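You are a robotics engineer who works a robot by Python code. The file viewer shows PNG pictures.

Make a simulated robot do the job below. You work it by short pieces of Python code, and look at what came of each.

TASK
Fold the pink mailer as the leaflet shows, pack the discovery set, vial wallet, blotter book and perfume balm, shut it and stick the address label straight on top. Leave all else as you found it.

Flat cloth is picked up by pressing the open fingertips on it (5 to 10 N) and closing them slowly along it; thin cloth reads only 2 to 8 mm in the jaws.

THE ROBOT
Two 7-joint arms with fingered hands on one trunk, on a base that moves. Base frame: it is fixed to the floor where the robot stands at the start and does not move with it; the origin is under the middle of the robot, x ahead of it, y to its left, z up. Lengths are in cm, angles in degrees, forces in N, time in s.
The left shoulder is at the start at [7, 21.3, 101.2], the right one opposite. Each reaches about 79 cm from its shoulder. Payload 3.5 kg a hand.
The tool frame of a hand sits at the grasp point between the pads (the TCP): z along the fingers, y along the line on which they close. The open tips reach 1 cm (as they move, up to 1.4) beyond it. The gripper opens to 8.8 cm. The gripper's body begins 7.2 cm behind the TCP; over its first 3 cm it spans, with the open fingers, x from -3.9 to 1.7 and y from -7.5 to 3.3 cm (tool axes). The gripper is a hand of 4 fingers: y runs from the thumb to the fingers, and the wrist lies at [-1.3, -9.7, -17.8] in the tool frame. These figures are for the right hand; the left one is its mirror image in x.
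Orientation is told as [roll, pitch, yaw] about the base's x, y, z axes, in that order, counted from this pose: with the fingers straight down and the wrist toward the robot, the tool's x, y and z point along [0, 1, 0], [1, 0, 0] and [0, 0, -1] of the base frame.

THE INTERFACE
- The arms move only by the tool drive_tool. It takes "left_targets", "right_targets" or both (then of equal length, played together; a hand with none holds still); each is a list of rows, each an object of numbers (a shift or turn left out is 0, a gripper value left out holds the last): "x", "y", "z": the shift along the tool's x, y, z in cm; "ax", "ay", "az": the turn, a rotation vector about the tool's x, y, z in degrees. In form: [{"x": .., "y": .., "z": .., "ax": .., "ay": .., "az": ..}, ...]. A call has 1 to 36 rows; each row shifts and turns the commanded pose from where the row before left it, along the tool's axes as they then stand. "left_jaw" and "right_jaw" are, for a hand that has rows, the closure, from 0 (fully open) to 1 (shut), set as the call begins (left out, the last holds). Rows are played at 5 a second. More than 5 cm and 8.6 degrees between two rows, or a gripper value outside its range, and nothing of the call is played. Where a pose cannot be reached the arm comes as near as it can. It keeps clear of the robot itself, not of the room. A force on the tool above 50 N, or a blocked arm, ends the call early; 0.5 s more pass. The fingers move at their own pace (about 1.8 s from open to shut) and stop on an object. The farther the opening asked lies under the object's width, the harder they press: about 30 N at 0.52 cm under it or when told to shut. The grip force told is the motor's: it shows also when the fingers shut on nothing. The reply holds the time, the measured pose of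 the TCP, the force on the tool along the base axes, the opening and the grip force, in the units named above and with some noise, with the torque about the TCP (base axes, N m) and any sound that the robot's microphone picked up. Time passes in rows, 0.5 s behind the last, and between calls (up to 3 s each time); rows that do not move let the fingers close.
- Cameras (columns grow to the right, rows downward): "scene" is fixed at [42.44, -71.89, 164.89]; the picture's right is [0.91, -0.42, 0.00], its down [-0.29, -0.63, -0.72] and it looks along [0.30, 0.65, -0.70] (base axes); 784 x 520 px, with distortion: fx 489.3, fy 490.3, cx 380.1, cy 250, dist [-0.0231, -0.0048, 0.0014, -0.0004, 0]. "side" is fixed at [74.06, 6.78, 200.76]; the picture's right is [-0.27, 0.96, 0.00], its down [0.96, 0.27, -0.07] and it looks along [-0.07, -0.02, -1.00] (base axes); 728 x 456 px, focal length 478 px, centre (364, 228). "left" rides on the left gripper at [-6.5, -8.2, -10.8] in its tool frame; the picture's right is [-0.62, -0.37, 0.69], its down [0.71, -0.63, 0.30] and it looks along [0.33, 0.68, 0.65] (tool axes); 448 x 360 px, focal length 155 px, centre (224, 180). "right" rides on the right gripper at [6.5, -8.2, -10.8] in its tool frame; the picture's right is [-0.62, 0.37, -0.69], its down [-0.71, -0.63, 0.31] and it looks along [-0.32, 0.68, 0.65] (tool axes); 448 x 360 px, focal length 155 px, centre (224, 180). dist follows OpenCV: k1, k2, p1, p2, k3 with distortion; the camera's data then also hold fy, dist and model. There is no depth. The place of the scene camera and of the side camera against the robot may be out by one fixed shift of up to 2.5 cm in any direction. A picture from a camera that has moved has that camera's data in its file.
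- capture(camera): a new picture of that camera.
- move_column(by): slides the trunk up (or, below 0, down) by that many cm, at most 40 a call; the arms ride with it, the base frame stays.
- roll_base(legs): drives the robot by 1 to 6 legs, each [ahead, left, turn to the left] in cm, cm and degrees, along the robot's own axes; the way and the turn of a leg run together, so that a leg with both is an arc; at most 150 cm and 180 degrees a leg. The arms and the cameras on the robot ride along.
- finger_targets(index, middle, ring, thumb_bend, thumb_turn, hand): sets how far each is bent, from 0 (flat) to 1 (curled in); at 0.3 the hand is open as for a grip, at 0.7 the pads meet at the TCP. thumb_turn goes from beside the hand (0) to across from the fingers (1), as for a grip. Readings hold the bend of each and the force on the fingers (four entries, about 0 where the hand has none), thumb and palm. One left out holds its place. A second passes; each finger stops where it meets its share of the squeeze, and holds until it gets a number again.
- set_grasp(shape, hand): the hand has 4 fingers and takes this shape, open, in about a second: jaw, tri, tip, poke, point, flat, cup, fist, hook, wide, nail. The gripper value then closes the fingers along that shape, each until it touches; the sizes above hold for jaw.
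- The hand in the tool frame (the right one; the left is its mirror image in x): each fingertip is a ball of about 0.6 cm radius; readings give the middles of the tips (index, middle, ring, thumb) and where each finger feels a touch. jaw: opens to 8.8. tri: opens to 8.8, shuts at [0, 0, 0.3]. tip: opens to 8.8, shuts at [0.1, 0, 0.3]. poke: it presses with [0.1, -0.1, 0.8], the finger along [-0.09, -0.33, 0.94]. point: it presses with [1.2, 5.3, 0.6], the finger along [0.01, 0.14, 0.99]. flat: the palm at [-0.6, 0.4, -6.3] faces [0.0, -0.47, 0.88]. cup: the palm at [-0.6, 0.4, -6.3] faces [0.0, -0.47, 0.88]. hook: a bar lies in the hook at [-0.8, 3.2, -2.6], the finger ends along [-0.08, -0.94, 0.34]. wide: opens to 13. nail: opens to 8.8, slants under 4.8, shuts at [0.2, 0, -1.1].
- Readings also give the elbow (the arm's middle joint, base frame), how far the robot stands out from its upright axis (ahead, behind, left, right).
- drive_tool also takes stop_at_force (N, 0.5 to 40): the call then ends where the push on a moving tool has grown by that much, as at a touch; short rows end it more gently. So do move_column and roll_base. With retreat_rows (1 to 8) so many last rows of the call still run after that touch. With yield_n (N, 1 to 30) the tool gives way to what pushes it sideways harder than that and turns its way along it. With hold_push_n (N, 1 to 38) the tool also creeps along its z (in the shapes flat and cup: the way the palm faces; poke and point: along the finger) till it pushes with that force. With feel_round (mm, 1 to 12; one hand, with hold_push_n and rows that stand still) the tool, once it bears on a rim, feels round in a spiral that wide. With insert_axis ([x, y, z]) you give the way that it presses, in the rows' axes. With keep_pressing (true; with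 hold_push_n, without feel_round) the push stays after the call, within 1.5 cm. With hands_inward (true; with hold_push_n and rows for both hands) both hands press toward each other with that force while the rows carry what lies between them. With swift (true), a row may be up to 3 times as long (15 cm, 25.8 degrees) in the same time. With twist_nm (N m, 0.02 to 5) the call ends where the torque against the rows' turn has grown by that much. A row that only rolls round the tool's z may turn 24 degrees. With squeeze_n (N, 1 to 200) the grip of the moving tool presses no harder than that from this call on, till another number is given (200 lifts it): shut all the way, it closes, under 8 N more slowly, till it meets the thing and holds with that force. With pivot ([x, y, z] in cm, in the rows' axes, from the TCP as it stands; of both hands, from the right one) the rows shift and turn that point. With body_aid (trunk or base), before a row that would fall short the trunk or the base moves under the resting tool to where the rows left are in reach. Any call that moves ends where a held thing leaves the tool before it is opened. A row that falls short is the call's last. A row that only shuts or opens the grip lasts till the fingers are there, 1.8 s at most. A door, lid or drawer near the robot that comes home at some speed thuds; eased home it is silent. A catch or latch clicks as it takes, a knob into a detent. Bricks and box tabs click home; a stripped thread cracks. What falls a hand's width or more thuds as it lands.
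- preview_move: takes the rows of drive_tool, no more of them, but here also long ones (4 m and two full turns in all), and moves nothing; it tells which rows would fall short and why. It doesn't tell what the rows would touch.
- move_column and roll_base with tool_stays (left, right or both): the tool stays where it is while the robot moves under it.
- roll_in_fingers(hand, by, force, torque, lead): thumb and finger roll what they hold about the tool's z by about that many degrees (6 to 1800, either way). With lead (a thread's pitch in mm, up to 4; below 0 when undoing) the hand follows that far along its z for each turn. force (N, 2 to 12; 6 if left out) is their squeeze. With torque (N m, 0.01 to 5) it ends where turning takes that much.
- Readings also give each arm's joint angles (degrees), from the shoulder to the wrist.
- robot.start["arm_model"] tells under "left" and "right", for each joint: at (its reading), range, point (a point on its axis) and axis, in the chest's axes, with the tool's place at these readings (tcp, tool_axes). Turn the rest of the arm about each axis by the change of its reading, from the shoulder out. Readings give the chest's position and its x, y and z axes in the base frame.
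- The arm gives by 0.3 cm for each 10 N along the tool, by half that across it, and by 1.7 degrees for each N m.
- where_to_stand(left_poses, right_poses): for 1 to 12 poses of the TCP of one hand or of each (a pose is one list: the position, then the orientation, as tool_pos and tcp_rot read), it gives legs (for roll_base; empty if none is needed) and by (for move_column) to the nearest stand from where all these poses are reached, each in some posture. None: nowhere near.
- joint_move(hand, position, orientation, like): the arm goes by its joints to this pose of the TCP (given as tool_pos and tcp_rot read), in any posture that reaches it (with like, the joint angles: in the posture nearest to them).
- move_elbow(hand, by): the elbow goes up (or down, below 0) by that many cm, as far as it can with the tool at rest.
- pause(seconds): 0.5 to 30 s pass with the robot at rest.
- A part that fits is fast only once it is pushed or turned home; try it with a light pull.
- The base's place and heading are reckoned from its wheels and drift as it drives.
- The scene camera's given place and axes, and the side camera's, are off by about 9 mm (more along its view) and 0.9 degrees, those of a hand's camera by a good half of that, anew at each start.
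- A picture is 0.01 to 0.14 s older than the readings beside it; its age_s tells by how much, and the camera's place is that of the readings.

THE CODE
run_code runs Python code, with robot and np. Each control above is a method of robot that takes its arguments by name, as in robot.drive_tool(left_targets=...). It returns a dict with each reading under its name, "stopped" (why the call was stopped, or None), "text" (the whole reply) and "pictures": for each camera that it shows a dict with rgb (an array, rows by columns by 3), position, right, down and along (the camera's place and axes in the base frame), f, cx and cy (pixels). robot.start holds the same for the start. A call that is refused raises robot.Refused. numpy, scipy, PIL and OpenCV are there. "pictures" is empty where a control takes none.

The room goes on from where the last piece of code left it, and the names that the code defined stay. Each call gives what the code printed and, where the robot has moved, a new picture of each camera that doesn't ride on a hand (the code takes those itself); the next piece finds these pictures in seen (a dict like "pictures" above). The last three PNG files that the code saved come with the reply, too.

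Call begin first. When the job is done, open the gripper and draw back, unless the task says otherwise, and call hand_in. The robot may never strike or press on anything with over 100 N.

Request:
begin()

```text
The code runs in /workdir/runs/start0.
time: 0.0
left_tool_pos: [55.43, 9.04, 98.59]
left_tcp_rot: [-0.1, 0.0, 0.1]
left_ft_force: [-0.9, 0.0, -0.3]
left_ft_torque: [-0.01, -0.01, -0.03]
left_opening: 8.76
left_grasp_force: 0.1
left_shape: jaw
left_bend: [0.3, 0.3, 0.3, 0.3, 0.97]
left_finger forces: [0.1, 0.1, 0.0, 0.0, 0.0, 0.1]
left_fingertips: [[-0.49, 4.98, 0.18], [0.89, 5.05, 0.28], [2.36, 5.02, -0.07], [-0.01, -5.06, 0.14]]
left_joint angles: [156.8, 2.3, 28.5, 97.5, 28.1, -23.1, 1.4]
left_elbow: [21.06, 20.92, 127.19]
right_tool_pos: [43.19, -35.79, 103.19]
right_tcp_rot: [0.0, 0.1, 0.0]
right_ft_force: [0.2, 0.0, -0.2]
right_ft_torque: [0.0, 0.02, 0.01]
right_opening: 8.73
right_grasp_force: 0.1
right_shape: jaw
right_bend: [0.3, 0.3, 0.3, 0.3, 0.97]
right_finger forces: [0.0, 0.1, 0.0, 0.0, 0.0, 0.1]
right_fingertips: [[0.51, 4.88, 0.19], [-0.89, 4.99, 0.28], [-2.26, 4.97, -0.06], [-0.03, -5.05, 0.04]]
right_joint angles: [169.9, -8.6, -50.8, 113.0, -45.7, -27.8, -10.5]
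right_elbow: [13.91, -19.03, 130.01]
trunk travel left (down, up): [-57.5, 26.5]
robot x, y, heading: [-0.02, 0.09, 0.2]
stands out: [61.8, 26.5, 27.6, 41.3]
chest position: [0.23, -0.06, 101.23]
chest axes: [[1.0, 0.0, -0.0025], [0.0, 1.0, 0.0006], [0.0025, -0.0006, 1.0]]
at 0 s; pictures: scene, side
```

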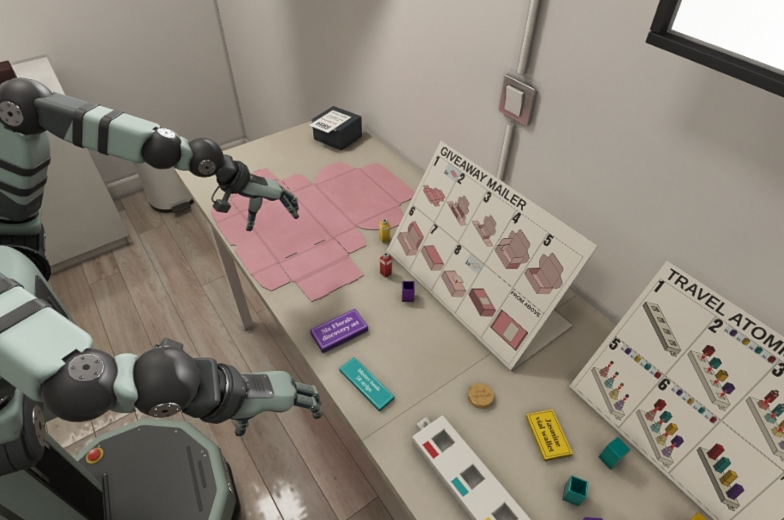

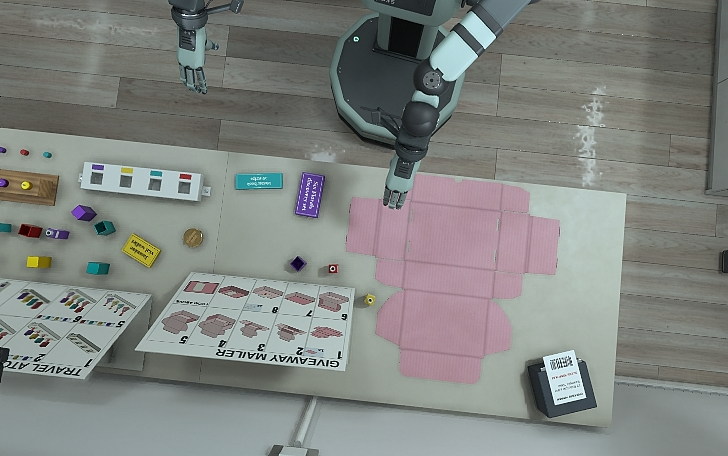

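```python
import cv2, numpy as np
from PIL import Image
print(robot.start.keys())
P=robot.start['pictures']
for k,v in P.items():
    print(k,{a:(b if a!='rgb' else b.shape) for a,b in v.items()})
def save(rgb,name,box=None,s=3):
    im=Image.fromarray(np.asarray(rgb).astype(np.uint8))
    if box: im=im.crop(box)
    im=im.resize((int(im.width*s),int(im.height*s)),Image.LANCZOS)
    im.save(name)
save(P['scene']['rgb'],'a.png',(380,130,610,380),5)
save(np.rot90(P['side']['rgb'],2),'b.png',(360,70,610,200),6)
save(P['side']['rgb'],'c.png',(330,150,630,440),4)
print(robot.start['arm_model'])
```

```text
dict_keys(['stopped', 'text', 'time', 'left_tool_pos', 'left_tcp_rot', 'left_ft_force', 'left_ft_torque', 'left_opening', 'left_grasp_force', 'left_shape', 'left_bend', 'left_finger forces', 'left_fingertips', 'left_joint angles', 'left_elbow', 'right_tool_pos', 'right_tcp_rot', 'right_ft_force', 'right_ft_torque', 'right_opening', 'right_grasp_force', 'right_shape', 'right_bend', 'right_finger forces', 'right_fingertips', 'right_joint angles', 'right_elbow', 'trunk travel left (down, up)', 'robot x, y, heading', 'stands out', 'chest position', 'chest axes', 'pictures', 'arm_model'])
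scene {'position': array([ 42.44, -71.89, 164.89]), 'right': array([ 0.9081, -0.4188,  0.    ]), 'down': array([-0.2916, -0.6322, -0.7179]), 'along': array([ 0.3007,  0.6519, -0.6962]), 'f': 489.3, 'cx': 380.1, 'cy': 250.0, 'fy': 490.3, 'dist': array([-0.0231, -0.0048,  0.0014, -0.0004,  0.    ]), 'model': 'radial', 'age_s': 0.034, 'rgb': (520, 784, 3)}
right {'position': array([ 35.07, -29.16, 113.98]), 'right': array([ 0.3696, -0.621 ,  0.6912]), 'down': array([-0.6299, -0.7142, -0.3049]), 'along': array([ 0.683 , -0.3228, -0.6552]), 'f': 154.7, 'cx': 224.0, 'cy': 180.0, 'age_s': 0.053, 'rgb': (360, 448, 3)}
left {'position': array([ 47.18,   2.68, 109.36]), 'right': array([-0.3685, -0.6202, -0.6925]), 'down': array([-0.6305,  0.7142, -0.304 ]), 'along': array([ 0.6831,  0.3246, -0.6542]), 'f': 154.7, 'cx': 224.0, 'cy': 180.0, 'age_s': 0.041, 'rgb': (360, 448, 3)}
side {'position': array([ 74.06,   6.78, 200.76]), 'right': array([-0.2739,  0.9618,  0.    ]), 'down': array([ 0.9591,  0.2732, -0.074 ]), 'along': array([-0.0712, -0.0203, -0.9973]), 'f': 477.9, 'cx': 364.0, 'cy': 228.0, 'age_s': 0.03, 'rgb': (456, 728, 3)}
{'left': {'at': [156.77, 2.32, 28.52, 97.47, 28.07, -23.1, 1.38], 'range': [[-66.0, 170.0], [-23.0, 147.0], [-147.0, 147.0], [2.0, 144.0], [-84.0, 84.0], [-115.0, 115.0], [-172.0, 172.0]], 'point': [[6.74, 14.6, 0.02], [6.74, 21.35, 0.02], [10.21, 21.71, 8.16], [20.67, 21.18, 26.2], [38.89, 10.51, 18.89], [45.18, 10.44, 15.31], [48.51, 10.44, 10.94]], 'axis': [[0.0, -1.0, 0.0006], [-0.9199, 0.0002, 0.3922], [-0.3918, -0.041, -0.9191], [0.4253, 0.8778, -0.2205], [0.4945, -0.0213, 0.8689], [-0.0186, -0.9997, -0.014], [-0.6053, 0.0001, 0.796]], 'slides': [False, False, False, False, False, False, False], 'tcp': [54.95, 9.18, -2.42], 'tool_axes': [[-0.0005,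 1.0, -0.0006], [1.0, 0.0005, 0.0044], [0.0044, -0.0006, -1.0]]}, 'right': {'at': [169.85, -8.64, -50.78, 113.04, -45.74, -27.84, -10.52], 'range': [[-66.0, 170.0], [-23.0, 147.0], [-147.0, 147.0], [2.0, 144.0], [-84.0, 84.0], [-115.0, 115.0], [-172.0, 172.0]], 'point': [[6.74, -14.48, 0.04], [6.74, -21.23, 0.05], [8.27, -19.89, 8.66], [13.67, -19.0, 28.79], [26.48, -36.39, 23.05], [32.99, -37.01, 19.97], [36.32, -37.01, 15.59]], 'axis': [[0.0, -1.0, 0.0006], [0.9848, -0.0001, -0.1737], [0.1717, 0.1508, 0.9735], [0.7465, 0.6249, -0.2285], [-0.4096, 0.161, -0.8979], [-0.1454, -0.9832, -0.11], [0.605, -0.0005, -0.7962]], 'slides': [False, False, False, False, False, False, False], 'tcp': [42.75, -35.76, 2.22], 'tool_axes': [[0.0001, 1.0, -0.0005], [1.0, -0.0001, 0.004], [0.004, -0.0005, -1.0]]}}
at 0 s; pictures: a.png, b.png, c.png
```

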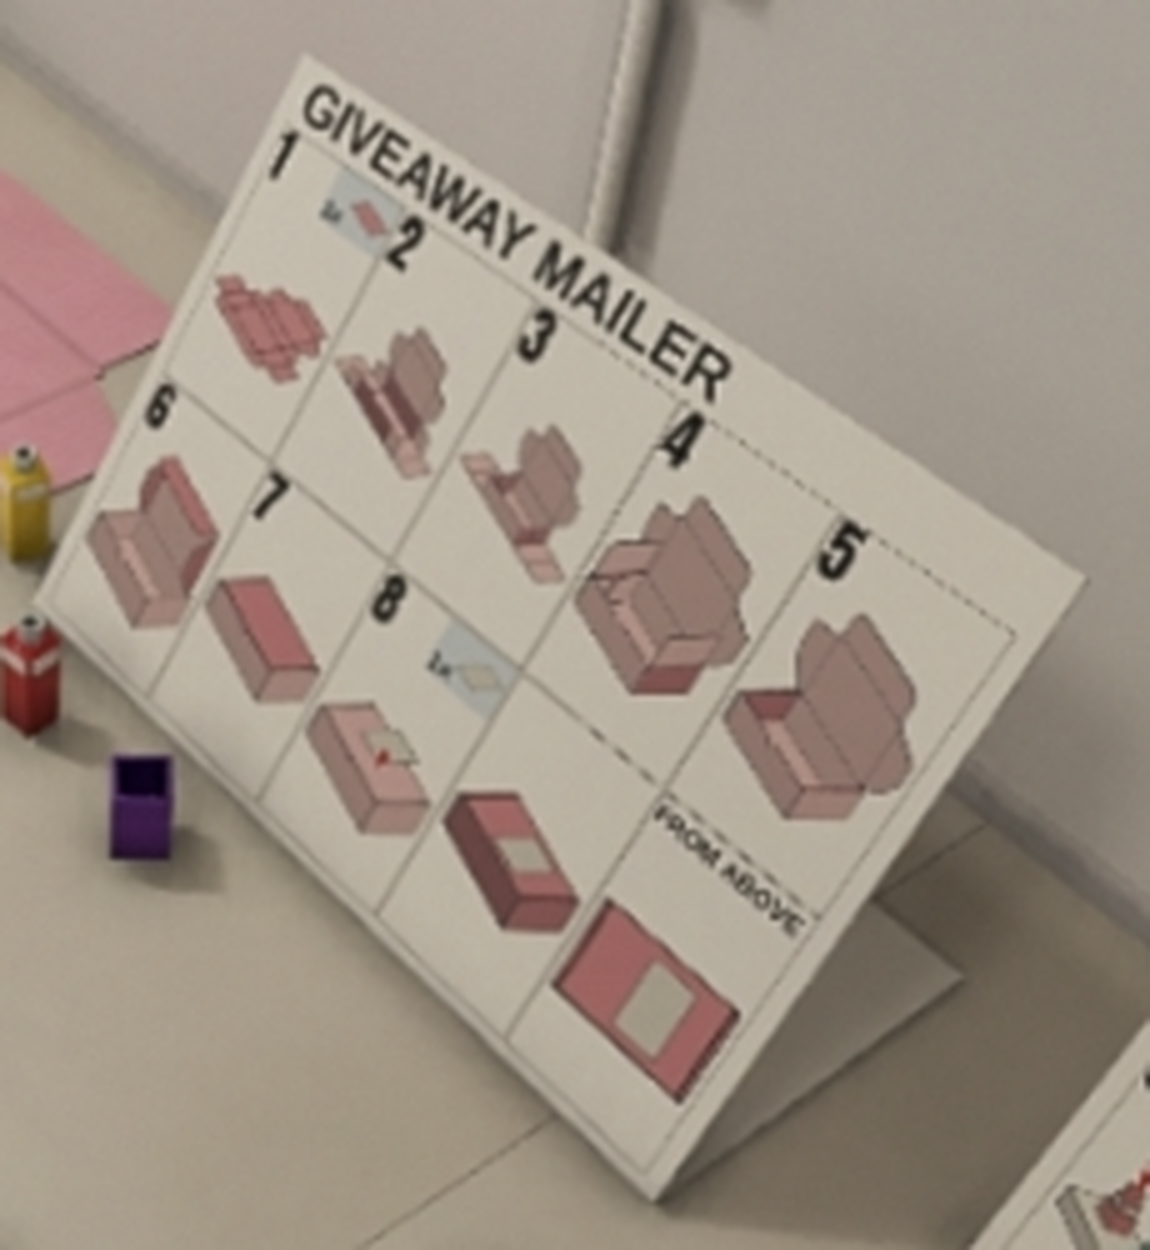

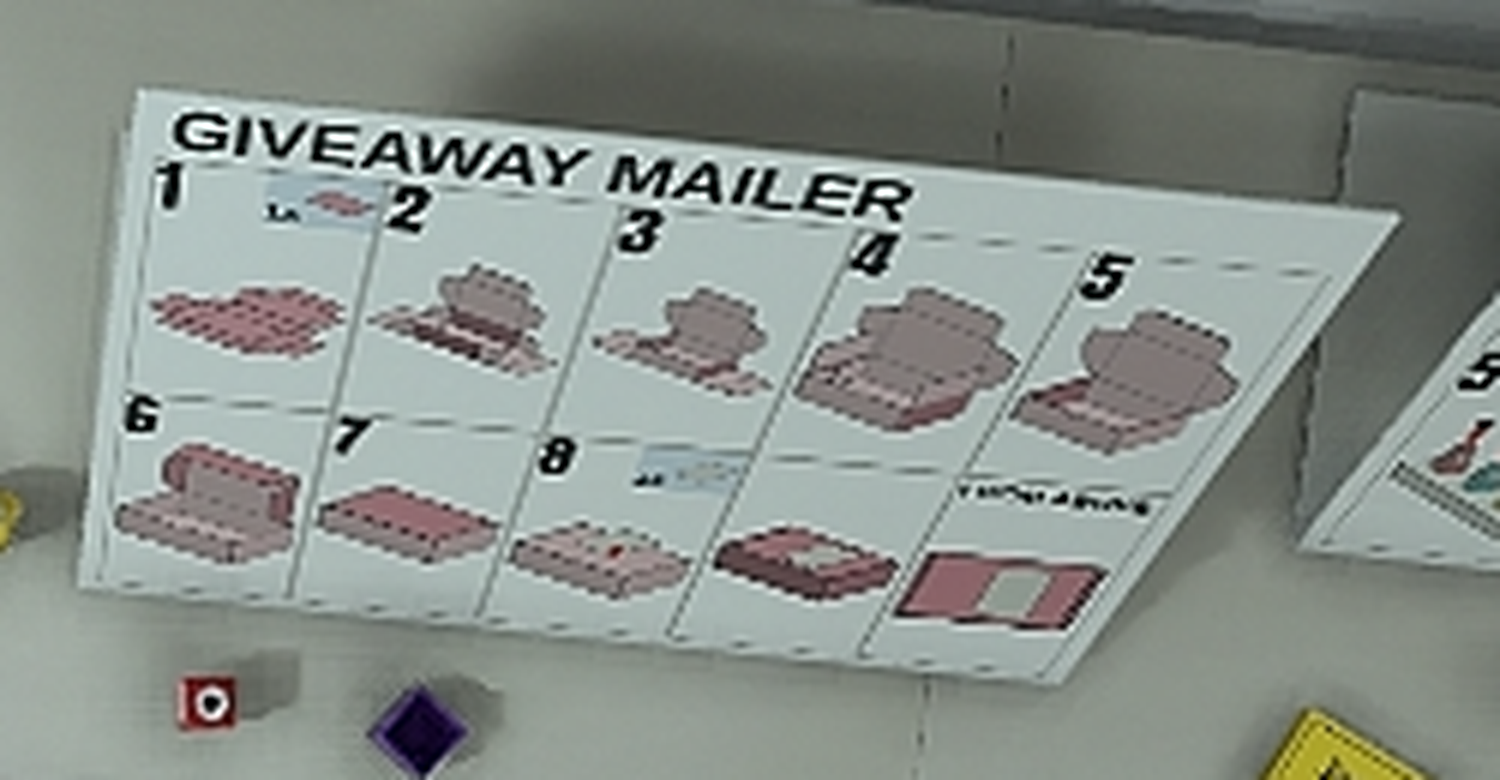

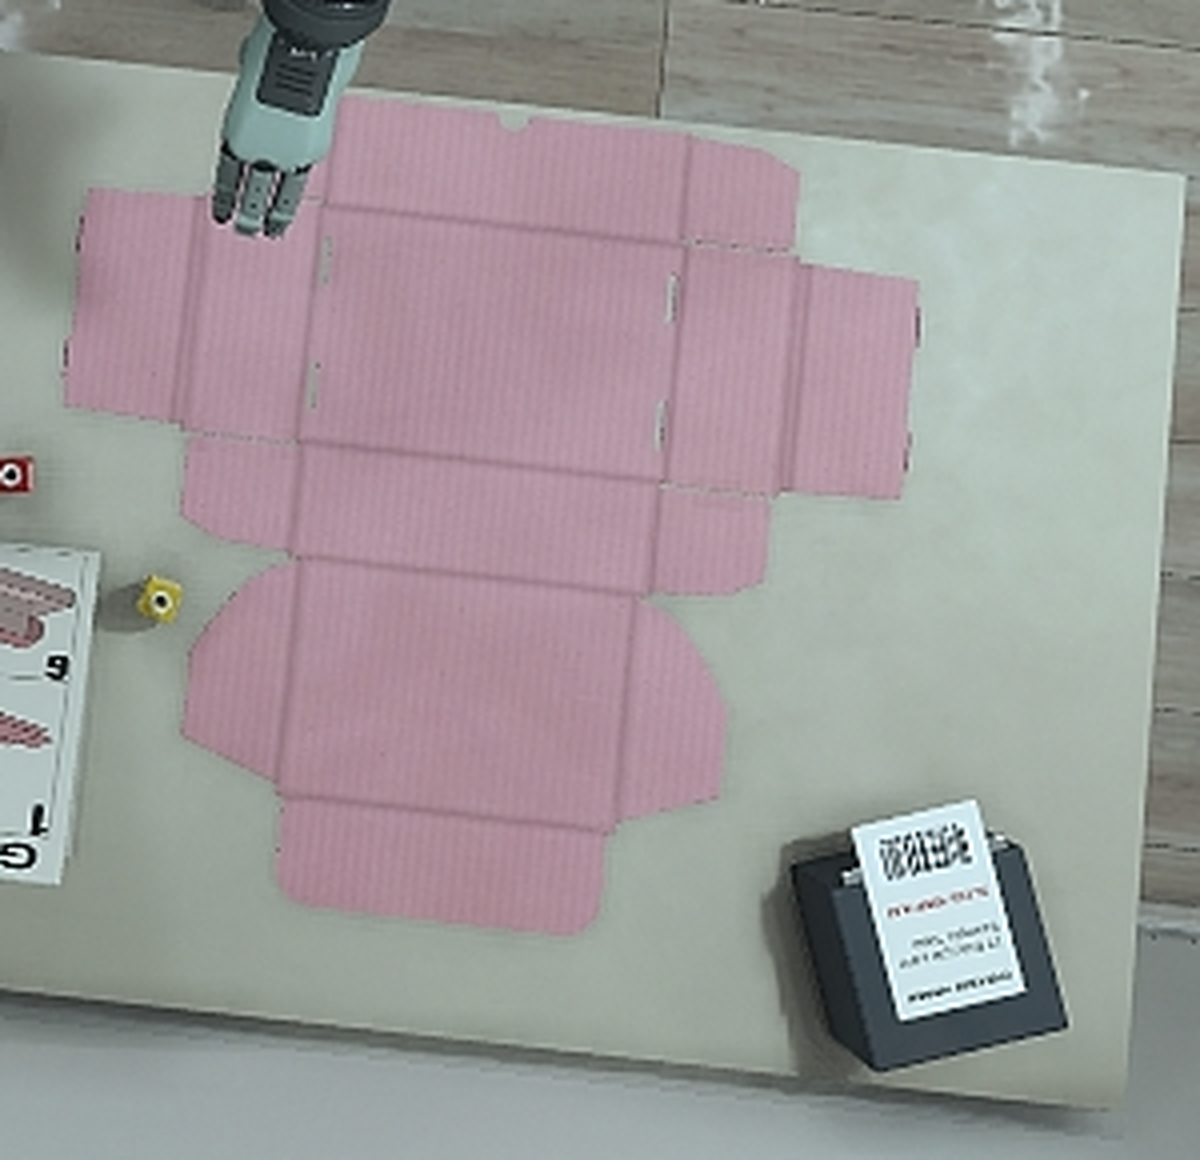

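```python
src = r'''
import cv2, numpy as np
from PIL import Image, ImageDraw
from scipy.spatial.transform import Rotation as Rot
np.set_printoptions(precision=2,suppress=True,linewidth=160)
def save(rgb,name,box=None,s=3):
    im=Image.fromarray(np.asarray(rgb).astype(np.uint8))
    if box: im=im.crop(box)
    im=im.resize((int(im.width*s),int(im.height*s)),Image.LANCZOS)
    im.save(name)
def camR(c): return np.array([c['right'],c['down'],c['along']],float)
def camK(c): return np.array([[c['f'],0,c['cx']],[0,c.get('fy',c['f']),c['cy']],[0,0,1.]])
def ray(c,u,v):
    d=c.get('dist',None)
    if d is not None:
        x,y=cv2.undistortPoints(np.array([[[u,v]]],float),camK(c),np.array(d,float))[0,0]
    else:
        x,y=(u-c['cx'])/c['f'],(v-c['cy'])/c['f']
    r=camR(c).T@np.array([x,y,1.]); return r/np.linalg.norm(r)
def proj(c,p):
    p=np.atleast_2d(np.array(p,float))
    q=(p-c['position'])@camR(c).T
    x=q[:,0]/q[:,2];y=q[:,1]/q[:,2]
    d=c.get('dist',None)
    if d is not None:
        r2=x*x+y*y;k=1+d[0]*r2+d[1]*r2*r2+d[4]*r2**3
        x,y=x*k+2*d[2]*x*y+d[3]*(r2+2*x*x), y*k+d[2]*(r2+2*y*y)+2*d[3]*x*y
    return np.stack([c['f']*x+c['cx'],c.get('fy',c['f'])*y+c['cy']],1)
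def onz(c,u,v,z):
    r=ray(c,u,v);t=(z-c['position'][2])/r[2];return c['position']+t*r
def tri(obs):
    A=np.zeros((3,3));b=np.zeros(3)
    for c,u,v in obs:
        r=ray(c,u,v);M=np.eye(3)-np.outer(r,r);A+=M;b+=M@c['position']
    p=np.linalg.solve(A,b)
    e=[np.linalg.norm(np.cross(p-c['position'],ray(c,u,v))) for c,u,v in obs]
    return p,np.array(e)
R0=np.array([[0,1,0],[1,0,0],[0,0,-1.]]).T
def rpy2R(rpy): return Rot.from_euler('xyz',rpy,degrees=True).as_matrix()@R0
def R2rpy(R): return Rot.from_matrix(R@R0.T).as_euler('xyz',degrees=True)
'''
open('/workdir/runs/start0/h0.py','w').write(src); exec(src)
sc,sd=P['scene'],P['side']
save(sc['rgb'],'a.png',(170,90,440,320),5)
save(P['left']['rgb'],'b.png',None,2.5)
save(P['right']['rgb'],'c.png',None,2.5)
```

```text
at 0 s; pictures: a.png, b.png, c.png
```

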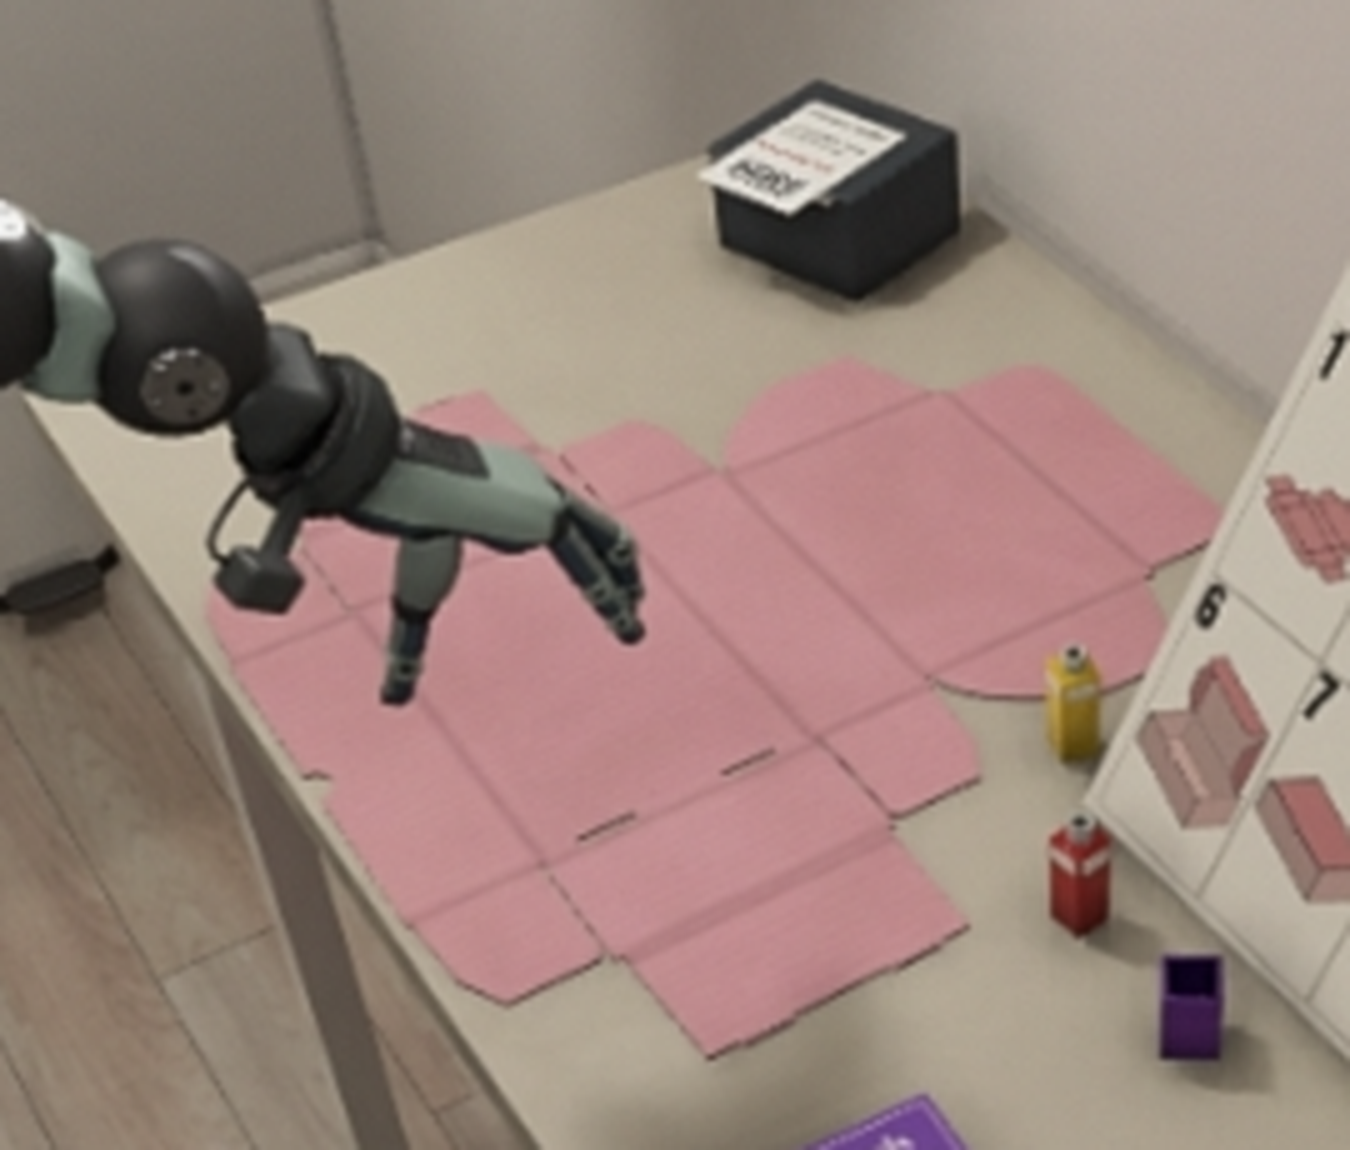

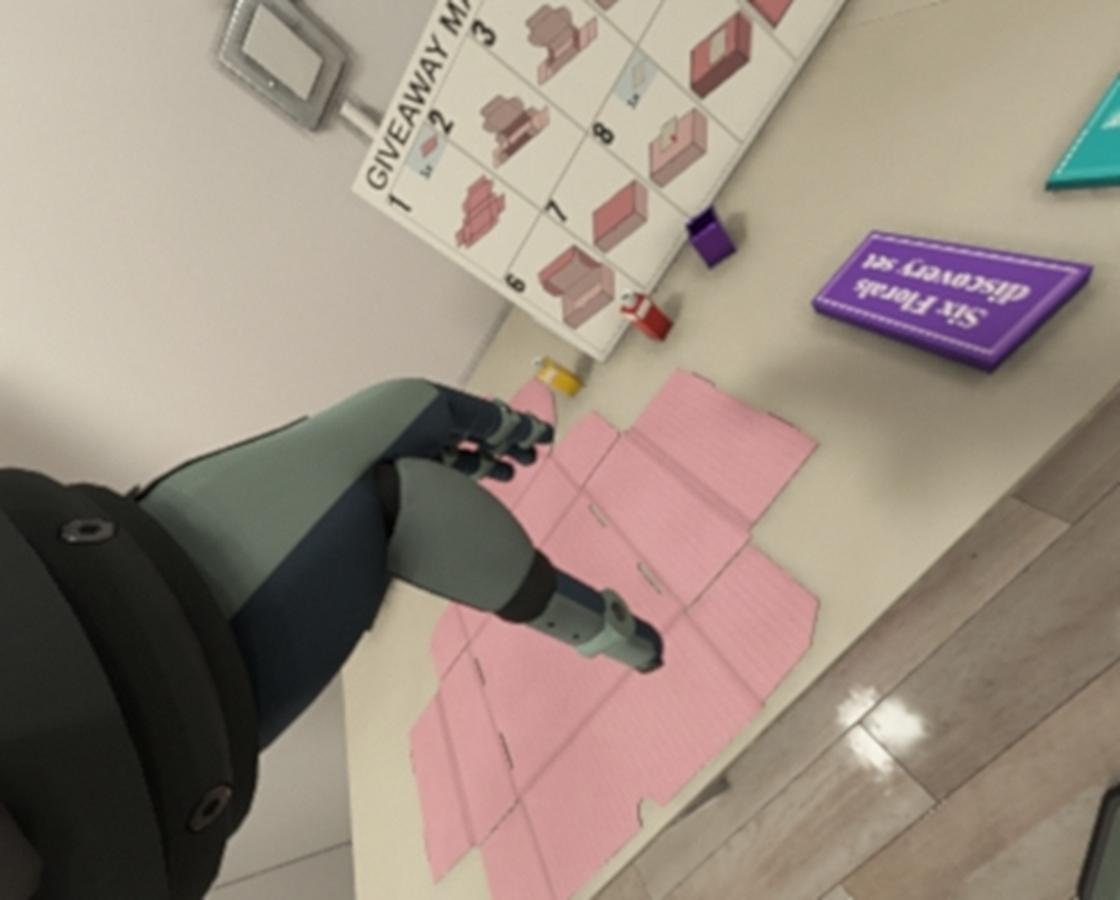

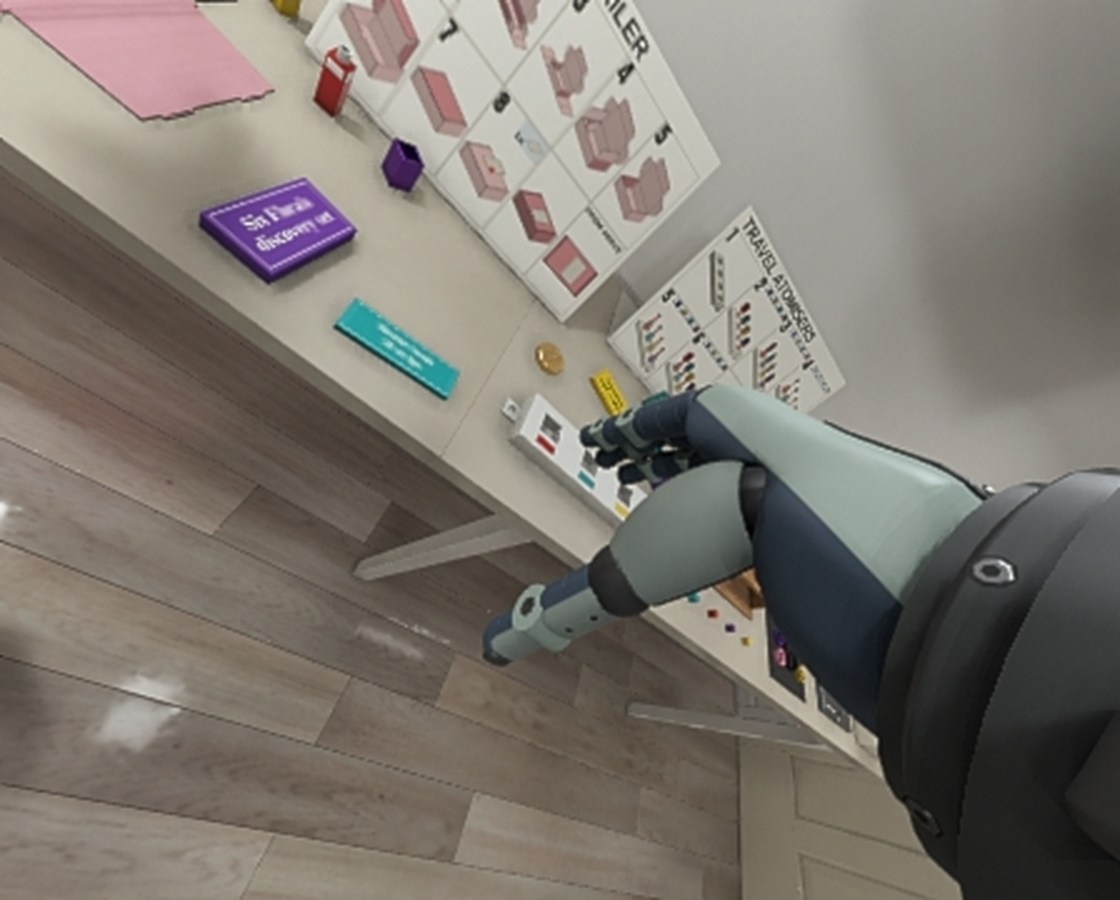

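```python
L,Rr=P['left'],P['right']
def S(u,v): return (sd,330+u/4-.5,150+v/4-.5)
def C(u,v): return (sc,170+u/5-.5,90+v/5-.5)
def LL(u,v): return (L,u/2.5-.5,v/2.5-.5)
def RR(u,v): return (Rr,u/2.5-.5,v/2.5-.5)
F={'inR_near':[S(90,188),C(710,1057),LL(818,443),RR(140,120)],
'inR_far':[S(65,405),C(968,927),LL(680,368),RR(273,92)],
'bNR':[S(325,203),C(545,862),LL(686,610)],
'bFR':[S(300,441),C(815,738),LL(587,482)],
'bNL':[S(684,243),C(350,607),LL(517,800)],
'lidR':[S(294,556),C(930,680)],'lidL':[S(645,596),C(725,470)],
'tuckR':[S(279,793),C(1150,575)],'tuckL':[S(614,831),C(940,393)],
}
for k,o in F.items():
    print(k,'fixed',*tri(o[:2]),'all',*tri(o), 'hands', tri(o[2:]) if len(o)>3 else '')
```

```text
inR_near fixed [58.37 -0.78 79.84] [0.16 0.16] all [58.76 -0.59 80.14] [0.29 0.61 0.67 0.47] hands (array([59.54, -0.13, 79.49]), array([0.16, 0.16]))
inR_far fixed [72.07  1.53 80.01] [0.18 0.18] all [72.3   1.53 80.4 ] [0.07 0.51 0.53 0.44] hands (array([73.44,  1.94, 79.61]), array([0.05, 0.05]))
bNR fixed [55.14 13.9  80.17] [0.26 0.26] all [55.39 14.03 80.67] [0.26 0.64 0.72] hands 
bFR fixed [70.12 16.4  80.48] [0.28 0.28] all [70.23 15.98 81.26] [0.31 0.59 0.48] hands 
bNL fixed [51.18 36.46 80.58] [0.53 0.53] all [51.58 36.11 81.52] [0.29 1.01 0.79] hands 
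lidR fixed [77.12 17.96 80.59] [0.28 0.28] all [77.12 17.96 80.59] [0.28 0.28] hands 
lidL fixed [73.47 39.66 80.66] [0.33 0.33] all [73.47 39.66 80.66] [0.33 0.33] hands 
tuckR fixed [91.43 20.98 80.57] [0.27 0.27] all [91.43 20.98 80.57] [0.27 0.27] hands 
tuckL fixed [87.81 41.54 80.67] [0.45 0.45] all [87.81 41.54 80.67] [0.45 0.45] hands
at 0 s; pictures: none, as the robot has not moved
```

```python
import time
src = r'''
from scipy.spatial.transform import Slerp
ST={'r':robot.start}
def upd(r):
    if 'left_tool_pos' in r:
        ST['r']=r
    t=r.get('text','')
    if r.get('stopped'): print('STOPPED:',r['stopped'])
    for ln in t.split('\n'):
        k=ln.split(':')[0]
        if k not in KNOWN and ln.strip(): print('  >>',ln[:300])
    return r
KNOWN=set(robot.start.keys())
def poseB(h):
    r=ST['r']; return np.array(r[h+'_tool_pos'],float), rpy2R(r[h+'_tcp_rot'])
# table frame: X into the table, Y to the left, z as in base
TF={'o':np.array([0,0,0.]),'a':10.4}
def TR(): return Rot.from_euler('z',TF['a'],degrees=True).as_matrix()
def t2b(p): return np.array(p,float)@TR().T+TF['o']
def b2t(p): return (np.array(p,float)-TF['o'])@TR()
def pose(h):
    p,R=poseB(h); return b2t(p),TR().T@R
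def force(h): return np.array(ST['r'][h+'_ft_force'])@TR()
def tips(h):
    p,R=pose(h); return np.array(ST['r'][h+'_fingertips'])@R.T+p
def rows_from(p0,R0_,path):
    rows=[];p,R=p0,R0_
    for q,Q in path:
        d=R.T@(np.array(q)-p); a=Rot.from_matrix(R.T@Q).as_rotvec(degrees=True)
        rows.append(dict(x=float(d[0]),y=float(d[1]),z=float(d[2]),ax=float(a[0]),ay=float(a[1]),az=float(a[2])))
        p,R=np.array(q),Q
    return rows
def interp(p0,Ra,p1,Rb,n,pt=None):
    pt=np.zeros(3) if pt is None else np.array(pt,float)
    a=Rot.from_matrix(Ra.T@Rb).as_rotvec(); out=[]
    q0=p0+Ra@pt;q1=np.array(p1)+Rb@pt
    for i in range(1,n+1):
        t=i/n;R=Ra@Rot.from_rotvec(a*t).as_matrix();out.append((q0+(q1-q0)*t-R@pt,R))
    return out
def nsteps(p0,Ra,p1,Rb,step,ang):
    return max(1,int(np.ceil(np.linalg.norm(np.array(p1)-p0)/step-1e-6)),int(np.ceil(np.degrees(Rot.from_matrix(Ra.T@Rb).magnitude())/ang-1e-6)))
def status(hs=('left','right')):
    r=ST['r']
    for h in hs:
        p,R=pose(h)
        print(h,'p',p,'rpy',R2rpy(R).round(1),'F',force(h).round(1),'open',r[h+'_opening'],'g',r[h+'_grasp_force'],'ff',r[h+'_finger forces'],'q',np.round(r[h+'_joint angles']).astype(int))
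def cap(name):
    r=robot.capture(camera=name); return r['pictures'][name]
'''
open('h1.py','w').write(src); exec(src)
Z0=79.8
def sdp(u,v,z=Z0): return b2t(onz(sd,u,v,z))
for k,(u,v) in {'tabNL':(626,194),'tabFL':(610,427),'tabN mid':(228,153),'tabN0':(0,128),'bNR':S(325,203)[1:],'bFR':S(300,441)[1:],'bNL':S(684,243)[1:],'bFL':S(660,482)[1:],
 'front L':S(690,135)[1:],'lidR':S(294,556)[1:],'lidL':S(645,596)[1:],'tuckR':S(279,793)[1:],'tuckL':S(614,831)[1:],'tuckend':S(440,920)[1:],'inL near':S(918,282)[1:],'inL far':S(900,498)[1:],'inR near':S(90,188)[1:],'inR far':S(65,405)[1:],
 'yellow':(370,300),'red':(333,269),'purplecap':(298,263),'leafL':(354,289),'leafR':(191,272),'disc':(310,195),'blot':(259,181),'balm':(193,238),'wallet':(141,250)}.items():
    print(k,sdp(u,v))
print('robot',b2t([0,0,0]))
```

```text
tabNL [50.07 58.14 79.8 ]
tabFL [108.23  57.43  79.8 ]
tabN mid [ 49.25 -44.18  79.8 ]
tabN0 [  48.39 -103.45   79.8 ]
bNR [56.93  3.62 79.8 ]
bFR [72.15  3.39 79.8 ]
bNL [57.29 26.58 79.8 ]
bFL [72.55 26.21 79.8 ]
front L [50.34 26.45 79.8 ]
lidR [79.37  3.66 79.8 ]
lidL [79.75 25.81 79.8 ]
tuckR [94.07  4.05 79.8 ]
tuckL [94.39 25.   79.8 ]
tuckend [100.83  14.68  79.8 ]
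inL near [58.35 41.57 79.8 ]
inL far [72.1  41.34 79.8 ]
inR near [ 57.4  -11.38  79.8 ]
inR far [ 71.31 -11.6   79.8 ]
yellow [83.02 -4.33 79.8 ]
red [ 76.2  -14.35  79.8 ]
purplecap [ 75.54 -23.3   79.8 ]
leafL [80.68 -8.59 79.8 ]
leafR [ 80.38 -49.91  79.8 ]
disc [ 58.05 -22.09  79.8 ]
blot [ 55.71 -35.44  79.8 ]
balm [ 71.81 -50.45  79.8 ]
wallet [ 76.09 -63.17  79.8 ]
robot [0. 0. 0.]
at 0 s; pictures: none, as the robot has not moved
```

```python
TF['a']=9.8
upd(robot.move_column(by=12))
r=upd(robot.roll_base(legs=[[5.3,16.1,0],[0,0,9.6]]))
print(r['text'])
status()
```

```text
time: 4.6
left_tool_pos: [58.41, 34.46, 110.42]
left_tcp_rot: [-0.1, 0.0, 9.7]
left_ft_force: [0.3, 0.4, 0.8]
left_ft_torque: [0.0, -0.01, 0.01]
left_opening: 8.76
left_grasp_force: 0.2
left_shape: jaw
left_bend: [0.3, 0.3, 0.3, 0.3, 0.97]
left_finger forces: [0.1, 0.0, 0.0, 0.0, 0.0, 0.0]
left_fingertips: [[-0.49, 4.98, 0.18], [0.89, 5.05, 0.28], [2.36, 5.02, -0.07], [-0.01, -5.06, 0.14]]
left_joint angles: [156.8, 2.4, 28.6, 97.5, 28.2, -23.1, 1.3]
left_elbow: [22.34, 40.49, 138.98]
right_tool_pos: [54.1, -11.98, 115.08]
right_tcp_rot: [0.0, 0.0, 9.6]
right_ft_force: [0.2, 0.1, -0.1]
right_ft_torque: [-0.02, -0.01, -0.03]
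right_opening: 8.73
right_grasp_force: 0.2
right_shape: jaw
right_bend: [0.3, 0.3, 0.3, 0.3, 0.97]
right_finger forces: [0.0, 0.0, 0.0, 0.1, 0.1, 0.0]
right_fingertips: [[0.51, 4.88, 0.19], [-0.89, 4.99, 0.28], [-2.26, 4.97, -0.06], [-0.03, -5.05, 0.04]]
right_joint angles: [169.9, -8.6, -50.7, 113.0, -45.7, -28.0, -10.4]
right_elbow: [22.43, -0.44, 141.86]
trunk travel left (down, up): [-69.5, 14.5]
robot x, y, heading: [5.59, 16.18, 9.3]
stands out: [61.9, 26.5, 27.7, 41.2]
chest position: [5.64, 16.25, 113.15]
chest axes: [[0.9859, 0.1671, -0.0029], [-0.1671, 0.9859, -0.0001], [0.0028, 0.0006, 1.0]]
left p [ 63.42  24.02 110.42] rpy [-0.1  0.  -0.1] F [0.4 0.3 0.8] open 8.76 g 0.2 ff [0.1, 0.0, 0.0, 0.0, 0.0, 0.0] q [157   2  29  98  28 -23   1]
right p [ 51.27 -21.01 115.08] rpy [ 0.   0.  -0.2] F [ 0.2  0.1 -0.1] open 8.73 g 0.2 ff [0.0, 0.0, 0.0, 0.1, 0.1, 0.0] q [170  -9 -51 113 -46 -28 -10]
at 5 s; pictures: scene, side
```

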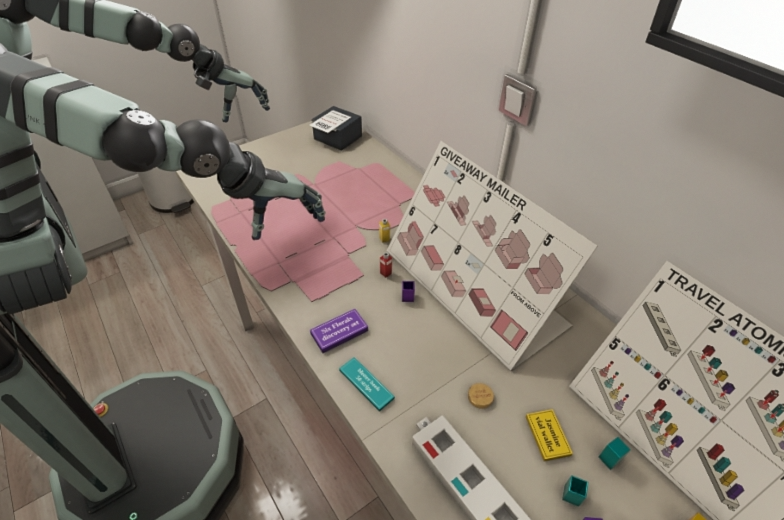

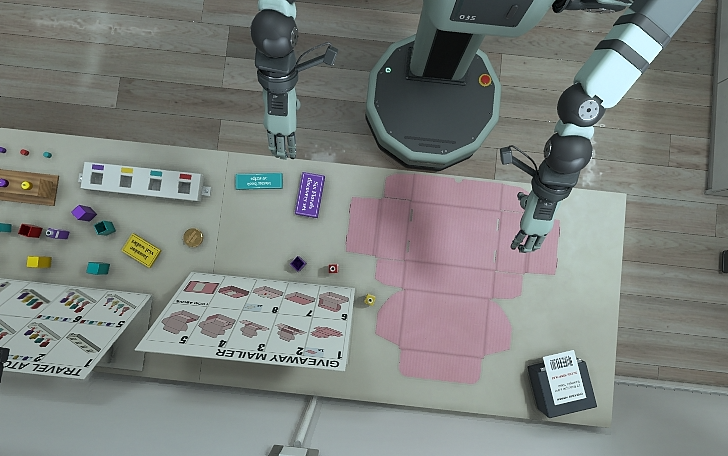

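```python
REF0={k:dict(v) for k,v in seen.items()}
src = r'''
from scipy.optimize import least_squares
AM=robot.start['arm_model']
def Rt(roll=0,pitch=0,yaw=0): return rpy2R([roll,pitch,yaw])
def Rax(ax,deg):
    if isinstance(ax,str): ax=np.eye(3)['xyz'.index(ax)]
    ax=np.array(ax,float); return Rot.from_rotvec(ax/np.linalg.norm(ax)*np.radians(deg)).as_matrix()
def chestT():
    r=ST['r']; return b2t(r['chest position']), TR().T@np.array(r['chest axes']).T
def fk(h,q,chest=None):
    m=AM[h];R=np.eye(3);t=np.zeros(3);pts=[]
    for i in range(7):
        a=np.array(m['axis'][i]);c=np.array(m['point'][i]);pts.append(R@c+t)
        Ri=Rot.from_rotvec(a/np.linalg.norm(a)*np.radians(q[i]-m['at'][i])).as_matrix()
        t=t+R@(c-Ri@c);R=R@Ri
    cp,cR=chestT() if chest is None else chest
    return cR@(R@np.array(m['tcp'])+t)+cp, cR@R@np.array(m['tool_axes']).T, np.array(pts)@cR.T+cp
def ik(h,p,R,q0=None,chest=None,w=0.01):
    m=AM[h];lo,hi=np.array(m['range']).T
    q0=np.array(ST['r'][h+'_joint angles'] if q0 is None else q0,float);q0=np.clip(q0,lo+1.1,hi-1.1)
    chest=chestT() if chest is None else chest
    def f(q):
        a,A,_=fk(h,q,chest)
        return np.r_[a-p,Rot.from_matrix(R.T@A).as_rotvec()*25,w*(q-q0)]
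    s=least_squares(f,q0,bounds=(lo+1,hi-1),max_nfev=60)
    return s.x,np.linalg.norm(s.fun[:6])
CMD={}
def cmdpose(h,use=None):
    p,R=pose(h)
    if h in CMD and use is not False:
        c,C_=CMD[h]
        if use or (np.linalg.norm(c-p)<0.35 and np.degrees(Rot.from_matrix(C_.T@R).magnitude())<1.2): return c,C_
    return p,R
def play(paths,jaw=None,use=None,quiet=False,**kw):
    """paths: {hand:[(p,R),...]} in table frame; split in calls of 36 rows"""
    n=max(len(v) for v in paths.values())
    paths={h:list(v)+[v[-1]]*(n-len(v)) for h,v in paths.items()}
    r=None
    for i in range(0,n,36):
        a=dict(kw)
        for h,v in paths.items():
            p,R=cmdpose(h,use if i==0 else True)
            a[h+'_targets']=rows_from(p,R,v[i:i+36])
            if jaw and h in jaw and i==0: a[h+'_jaw']=jaw[h]
        r=upd(robot.drive_tool(**a))
        for h,v in paths.items():
            CMD[h]=v[min(n,i+36)-1]
            if r['stopped'] or 'hold_push_n' in kw or 'yield_n' in kw: CMD.pop(h)
        if r['stopped']: break
        bad=False
        for h,v in paths.items():
            if h in CMD:
                p,R=pose(h);e=np.linalg.norm(p-CMD[h][0]);ea=np.degrees(Rot.from_matrix(R.T@CMD[h][1]).magnitude())
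                if e>1.0 or ea>4: print('  !! off target',h,round(e,2),round(ea,1)); CMD.pop(h); bad=True
        if bad: break
    if not quiet: status(paths.keys())
    return r
def mkpath(h,wps,step=3.,ang=6.,use=None,pt=None):
    p,R=cmdpose(h,use);out=[]
    for w in wps:
        q,Q=w if (isinstance(w,tuple) and len(w)==2) else (w,None)
        q=p if q is None else np.array(q,float);Q=R if Q is None else Q
        out+=interp(p,R,q,Q,nsteps(p,R,q,Q,step,ang),pt);p,R=q,Q
    return out
def go(h,*wps,step=3.,ang=6.,jaw=None,use=None,pt=None,**kw):
    return play({h:mkpath(h,wps,step,ang,use,pt)},jaw=None if jaw is None else {h:jaw},use=use,**kw)
def go2(wl,wr,step=3.,ang=6.,jaw=None,use=None,**kw):
    return play({'left':mkpath('left',wl,step,ang,use),'right':mkpath('right',wr,step,ang,use)},jaw=jaw,use=use,**kw)
def prev(h,*wps):
    p,R=cmdpose(h);path=[]
    for w in wps:
        q,Q=w if (isinstance(w,tuple) and len(w)==2) else (w,None)
        q=p if q is None else np.array(q,float);Q=R if Q is None else Q
        path.append((q,Q));p,R=q,Q
    r=robot.preview_move(**{h+'_targets':rows_from(*cmdpose(h),path)});print(r['text'][:700]);return r
CAMP={'left':np.array([-6.5,-8.2,-10.8]),'right':np.array([6.5,-8.2,-10.8])}
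'''
open('h2.py','w').write(src); exec(src)
for h in('left','right'):
    p,R,pts=fk(h,ST['r'][h+'_joint angles']);print(p,pose(h)[0],R2rpy(R));print(pts)
# leaflet corners
for k,o in {'TL':[(sc,440.5,141),(sd,346,371)],'TR':[(sc,597,245.5),(sd,135,350)],'BR':[(sc,511,370),(sd,191,272)],'BL':[(sc,386,251),(sd,354,289)]}.items():
    p,e=tri(o);print(k,b2t(p),e)
prev('right',([66,-30,104],Rt(0,-15,-15)))
```

```text
[ 63.27  24.08 110.6 ] [ 63.42  24.02 110.42] [-0.02 -0.1  -0.15]
[[ 15.11  29.63 113.15]
 [ 15.13  36.38 113.15]
 [ 18.62  36.74 121.28]
 [ 29.12  36.21 139.3 ]
 [ 47.28  25.45 131.95]
 [ 53.56  25.37 128.36]
 [ 56.87  25.36 123.98]]
[ 50.95 -20.81 115.25] [ 51.27 -21.01 115.08] [ 0.07  0.04 -0.22]
[[ 15.02   0.55 113.17]
 [ 15.    -6.2  113.18]
 [ 16.55  -4.87 121.79]
 [ 21.99  -4.   141.91]
 [ 34.76 -21.41 136.14]
 [ 41.27 -22.05 133.05]
 [ 44.57 -22.05 128.65]]
TL [ 95.08  -7.11 106.21] [0.14 0.14]
TR [ 95.73 -48.67 106.1 ] [0.18 0.18]
BR [ 81.   -49.02  80.25] [0.17 0.17]
BL [80.41 -7.53 80.29] [0.38 0.38]
every row is in reach
right fingertips at the last pose, as now bent (base frame): [[74.7, -18.2, 105.2], [74.7, -19.6, 105.1], [74.5, -21.0, 105.4], [65.1, -17.9, 102.7]]
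at 5 s; pictures: scene, side
```

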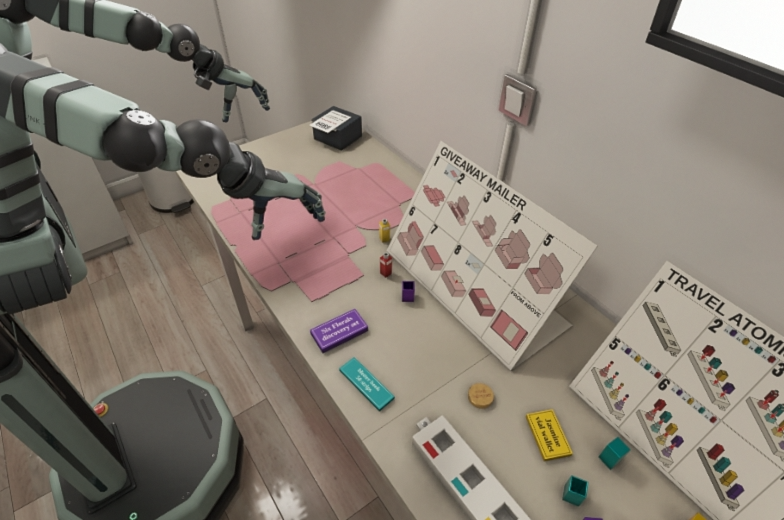

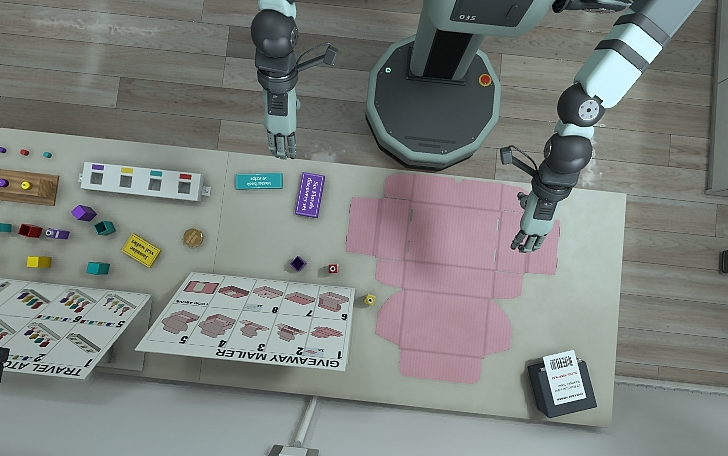

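```python
go('right',([62,-30,106],Rt(0,0,-10)),([77,-36,96],Rt(0,0,-20)))
c1=cap('right')
go('right',([76,-24,95],Rt(0,0,-20)))
c2=cap('right')
def rectify(c,o,ex,ey,W,H,s):
    xs,ys=np.meshgrid(np.arange(int(W*s))/s,np.arange(int(H*s))/s)
    p=np.array(o)+xs[...,None]*np.array(ex)+ys[...,None]*np.array(ey)
    uv=proj(c,t2b(p.reshape(-1,3))).reshape(xs.shape+(2,)).astype(np.float32)
    return cv2.remap(np.asarray(c['rgb']),uv[...,0],uv[...,1],cv2.INTER_CUBIC)
ey=np.array([80.7-95.4,0,80.2-106.1]);ey/=np.linalg.norm(ey)
for n,c in(('a',c1),('b',c2)):
    save(rectify(c,[95.4+1,-5,107.8],[0,-1,0],ey,46,34,28),n+'.png',None,1)
```

```text
>> right joints allow a turn about the tool's z of: [0.0, 0.0]
right p [ 76.99 -36.23  95.94] rpy [ -0.1   0.3 -19.9] F [ 0.2 -0.   0.1] open 8.73 g 0.0 ff [0.1, 0.1, 0.0, 0.0, 0.1, 0.1] q [ 98  28  -6  12 -11 -48   2]
  >> right joints allow a turn about the tool's z of: [60.0, -40.0]
right p [ 75.84 -23.99  95.02] rpy [  0.    0.3 -19.9] F [-0.7 -0.9 -0.4] open 8.73 g 0.0 ff [0.0, 0.0, 0.1, 0.1, 0.0, 0.0] q [119   5 -29  61 -19 -20  21]
at 10 s; pictures: scene, side, a.png, b.png
```

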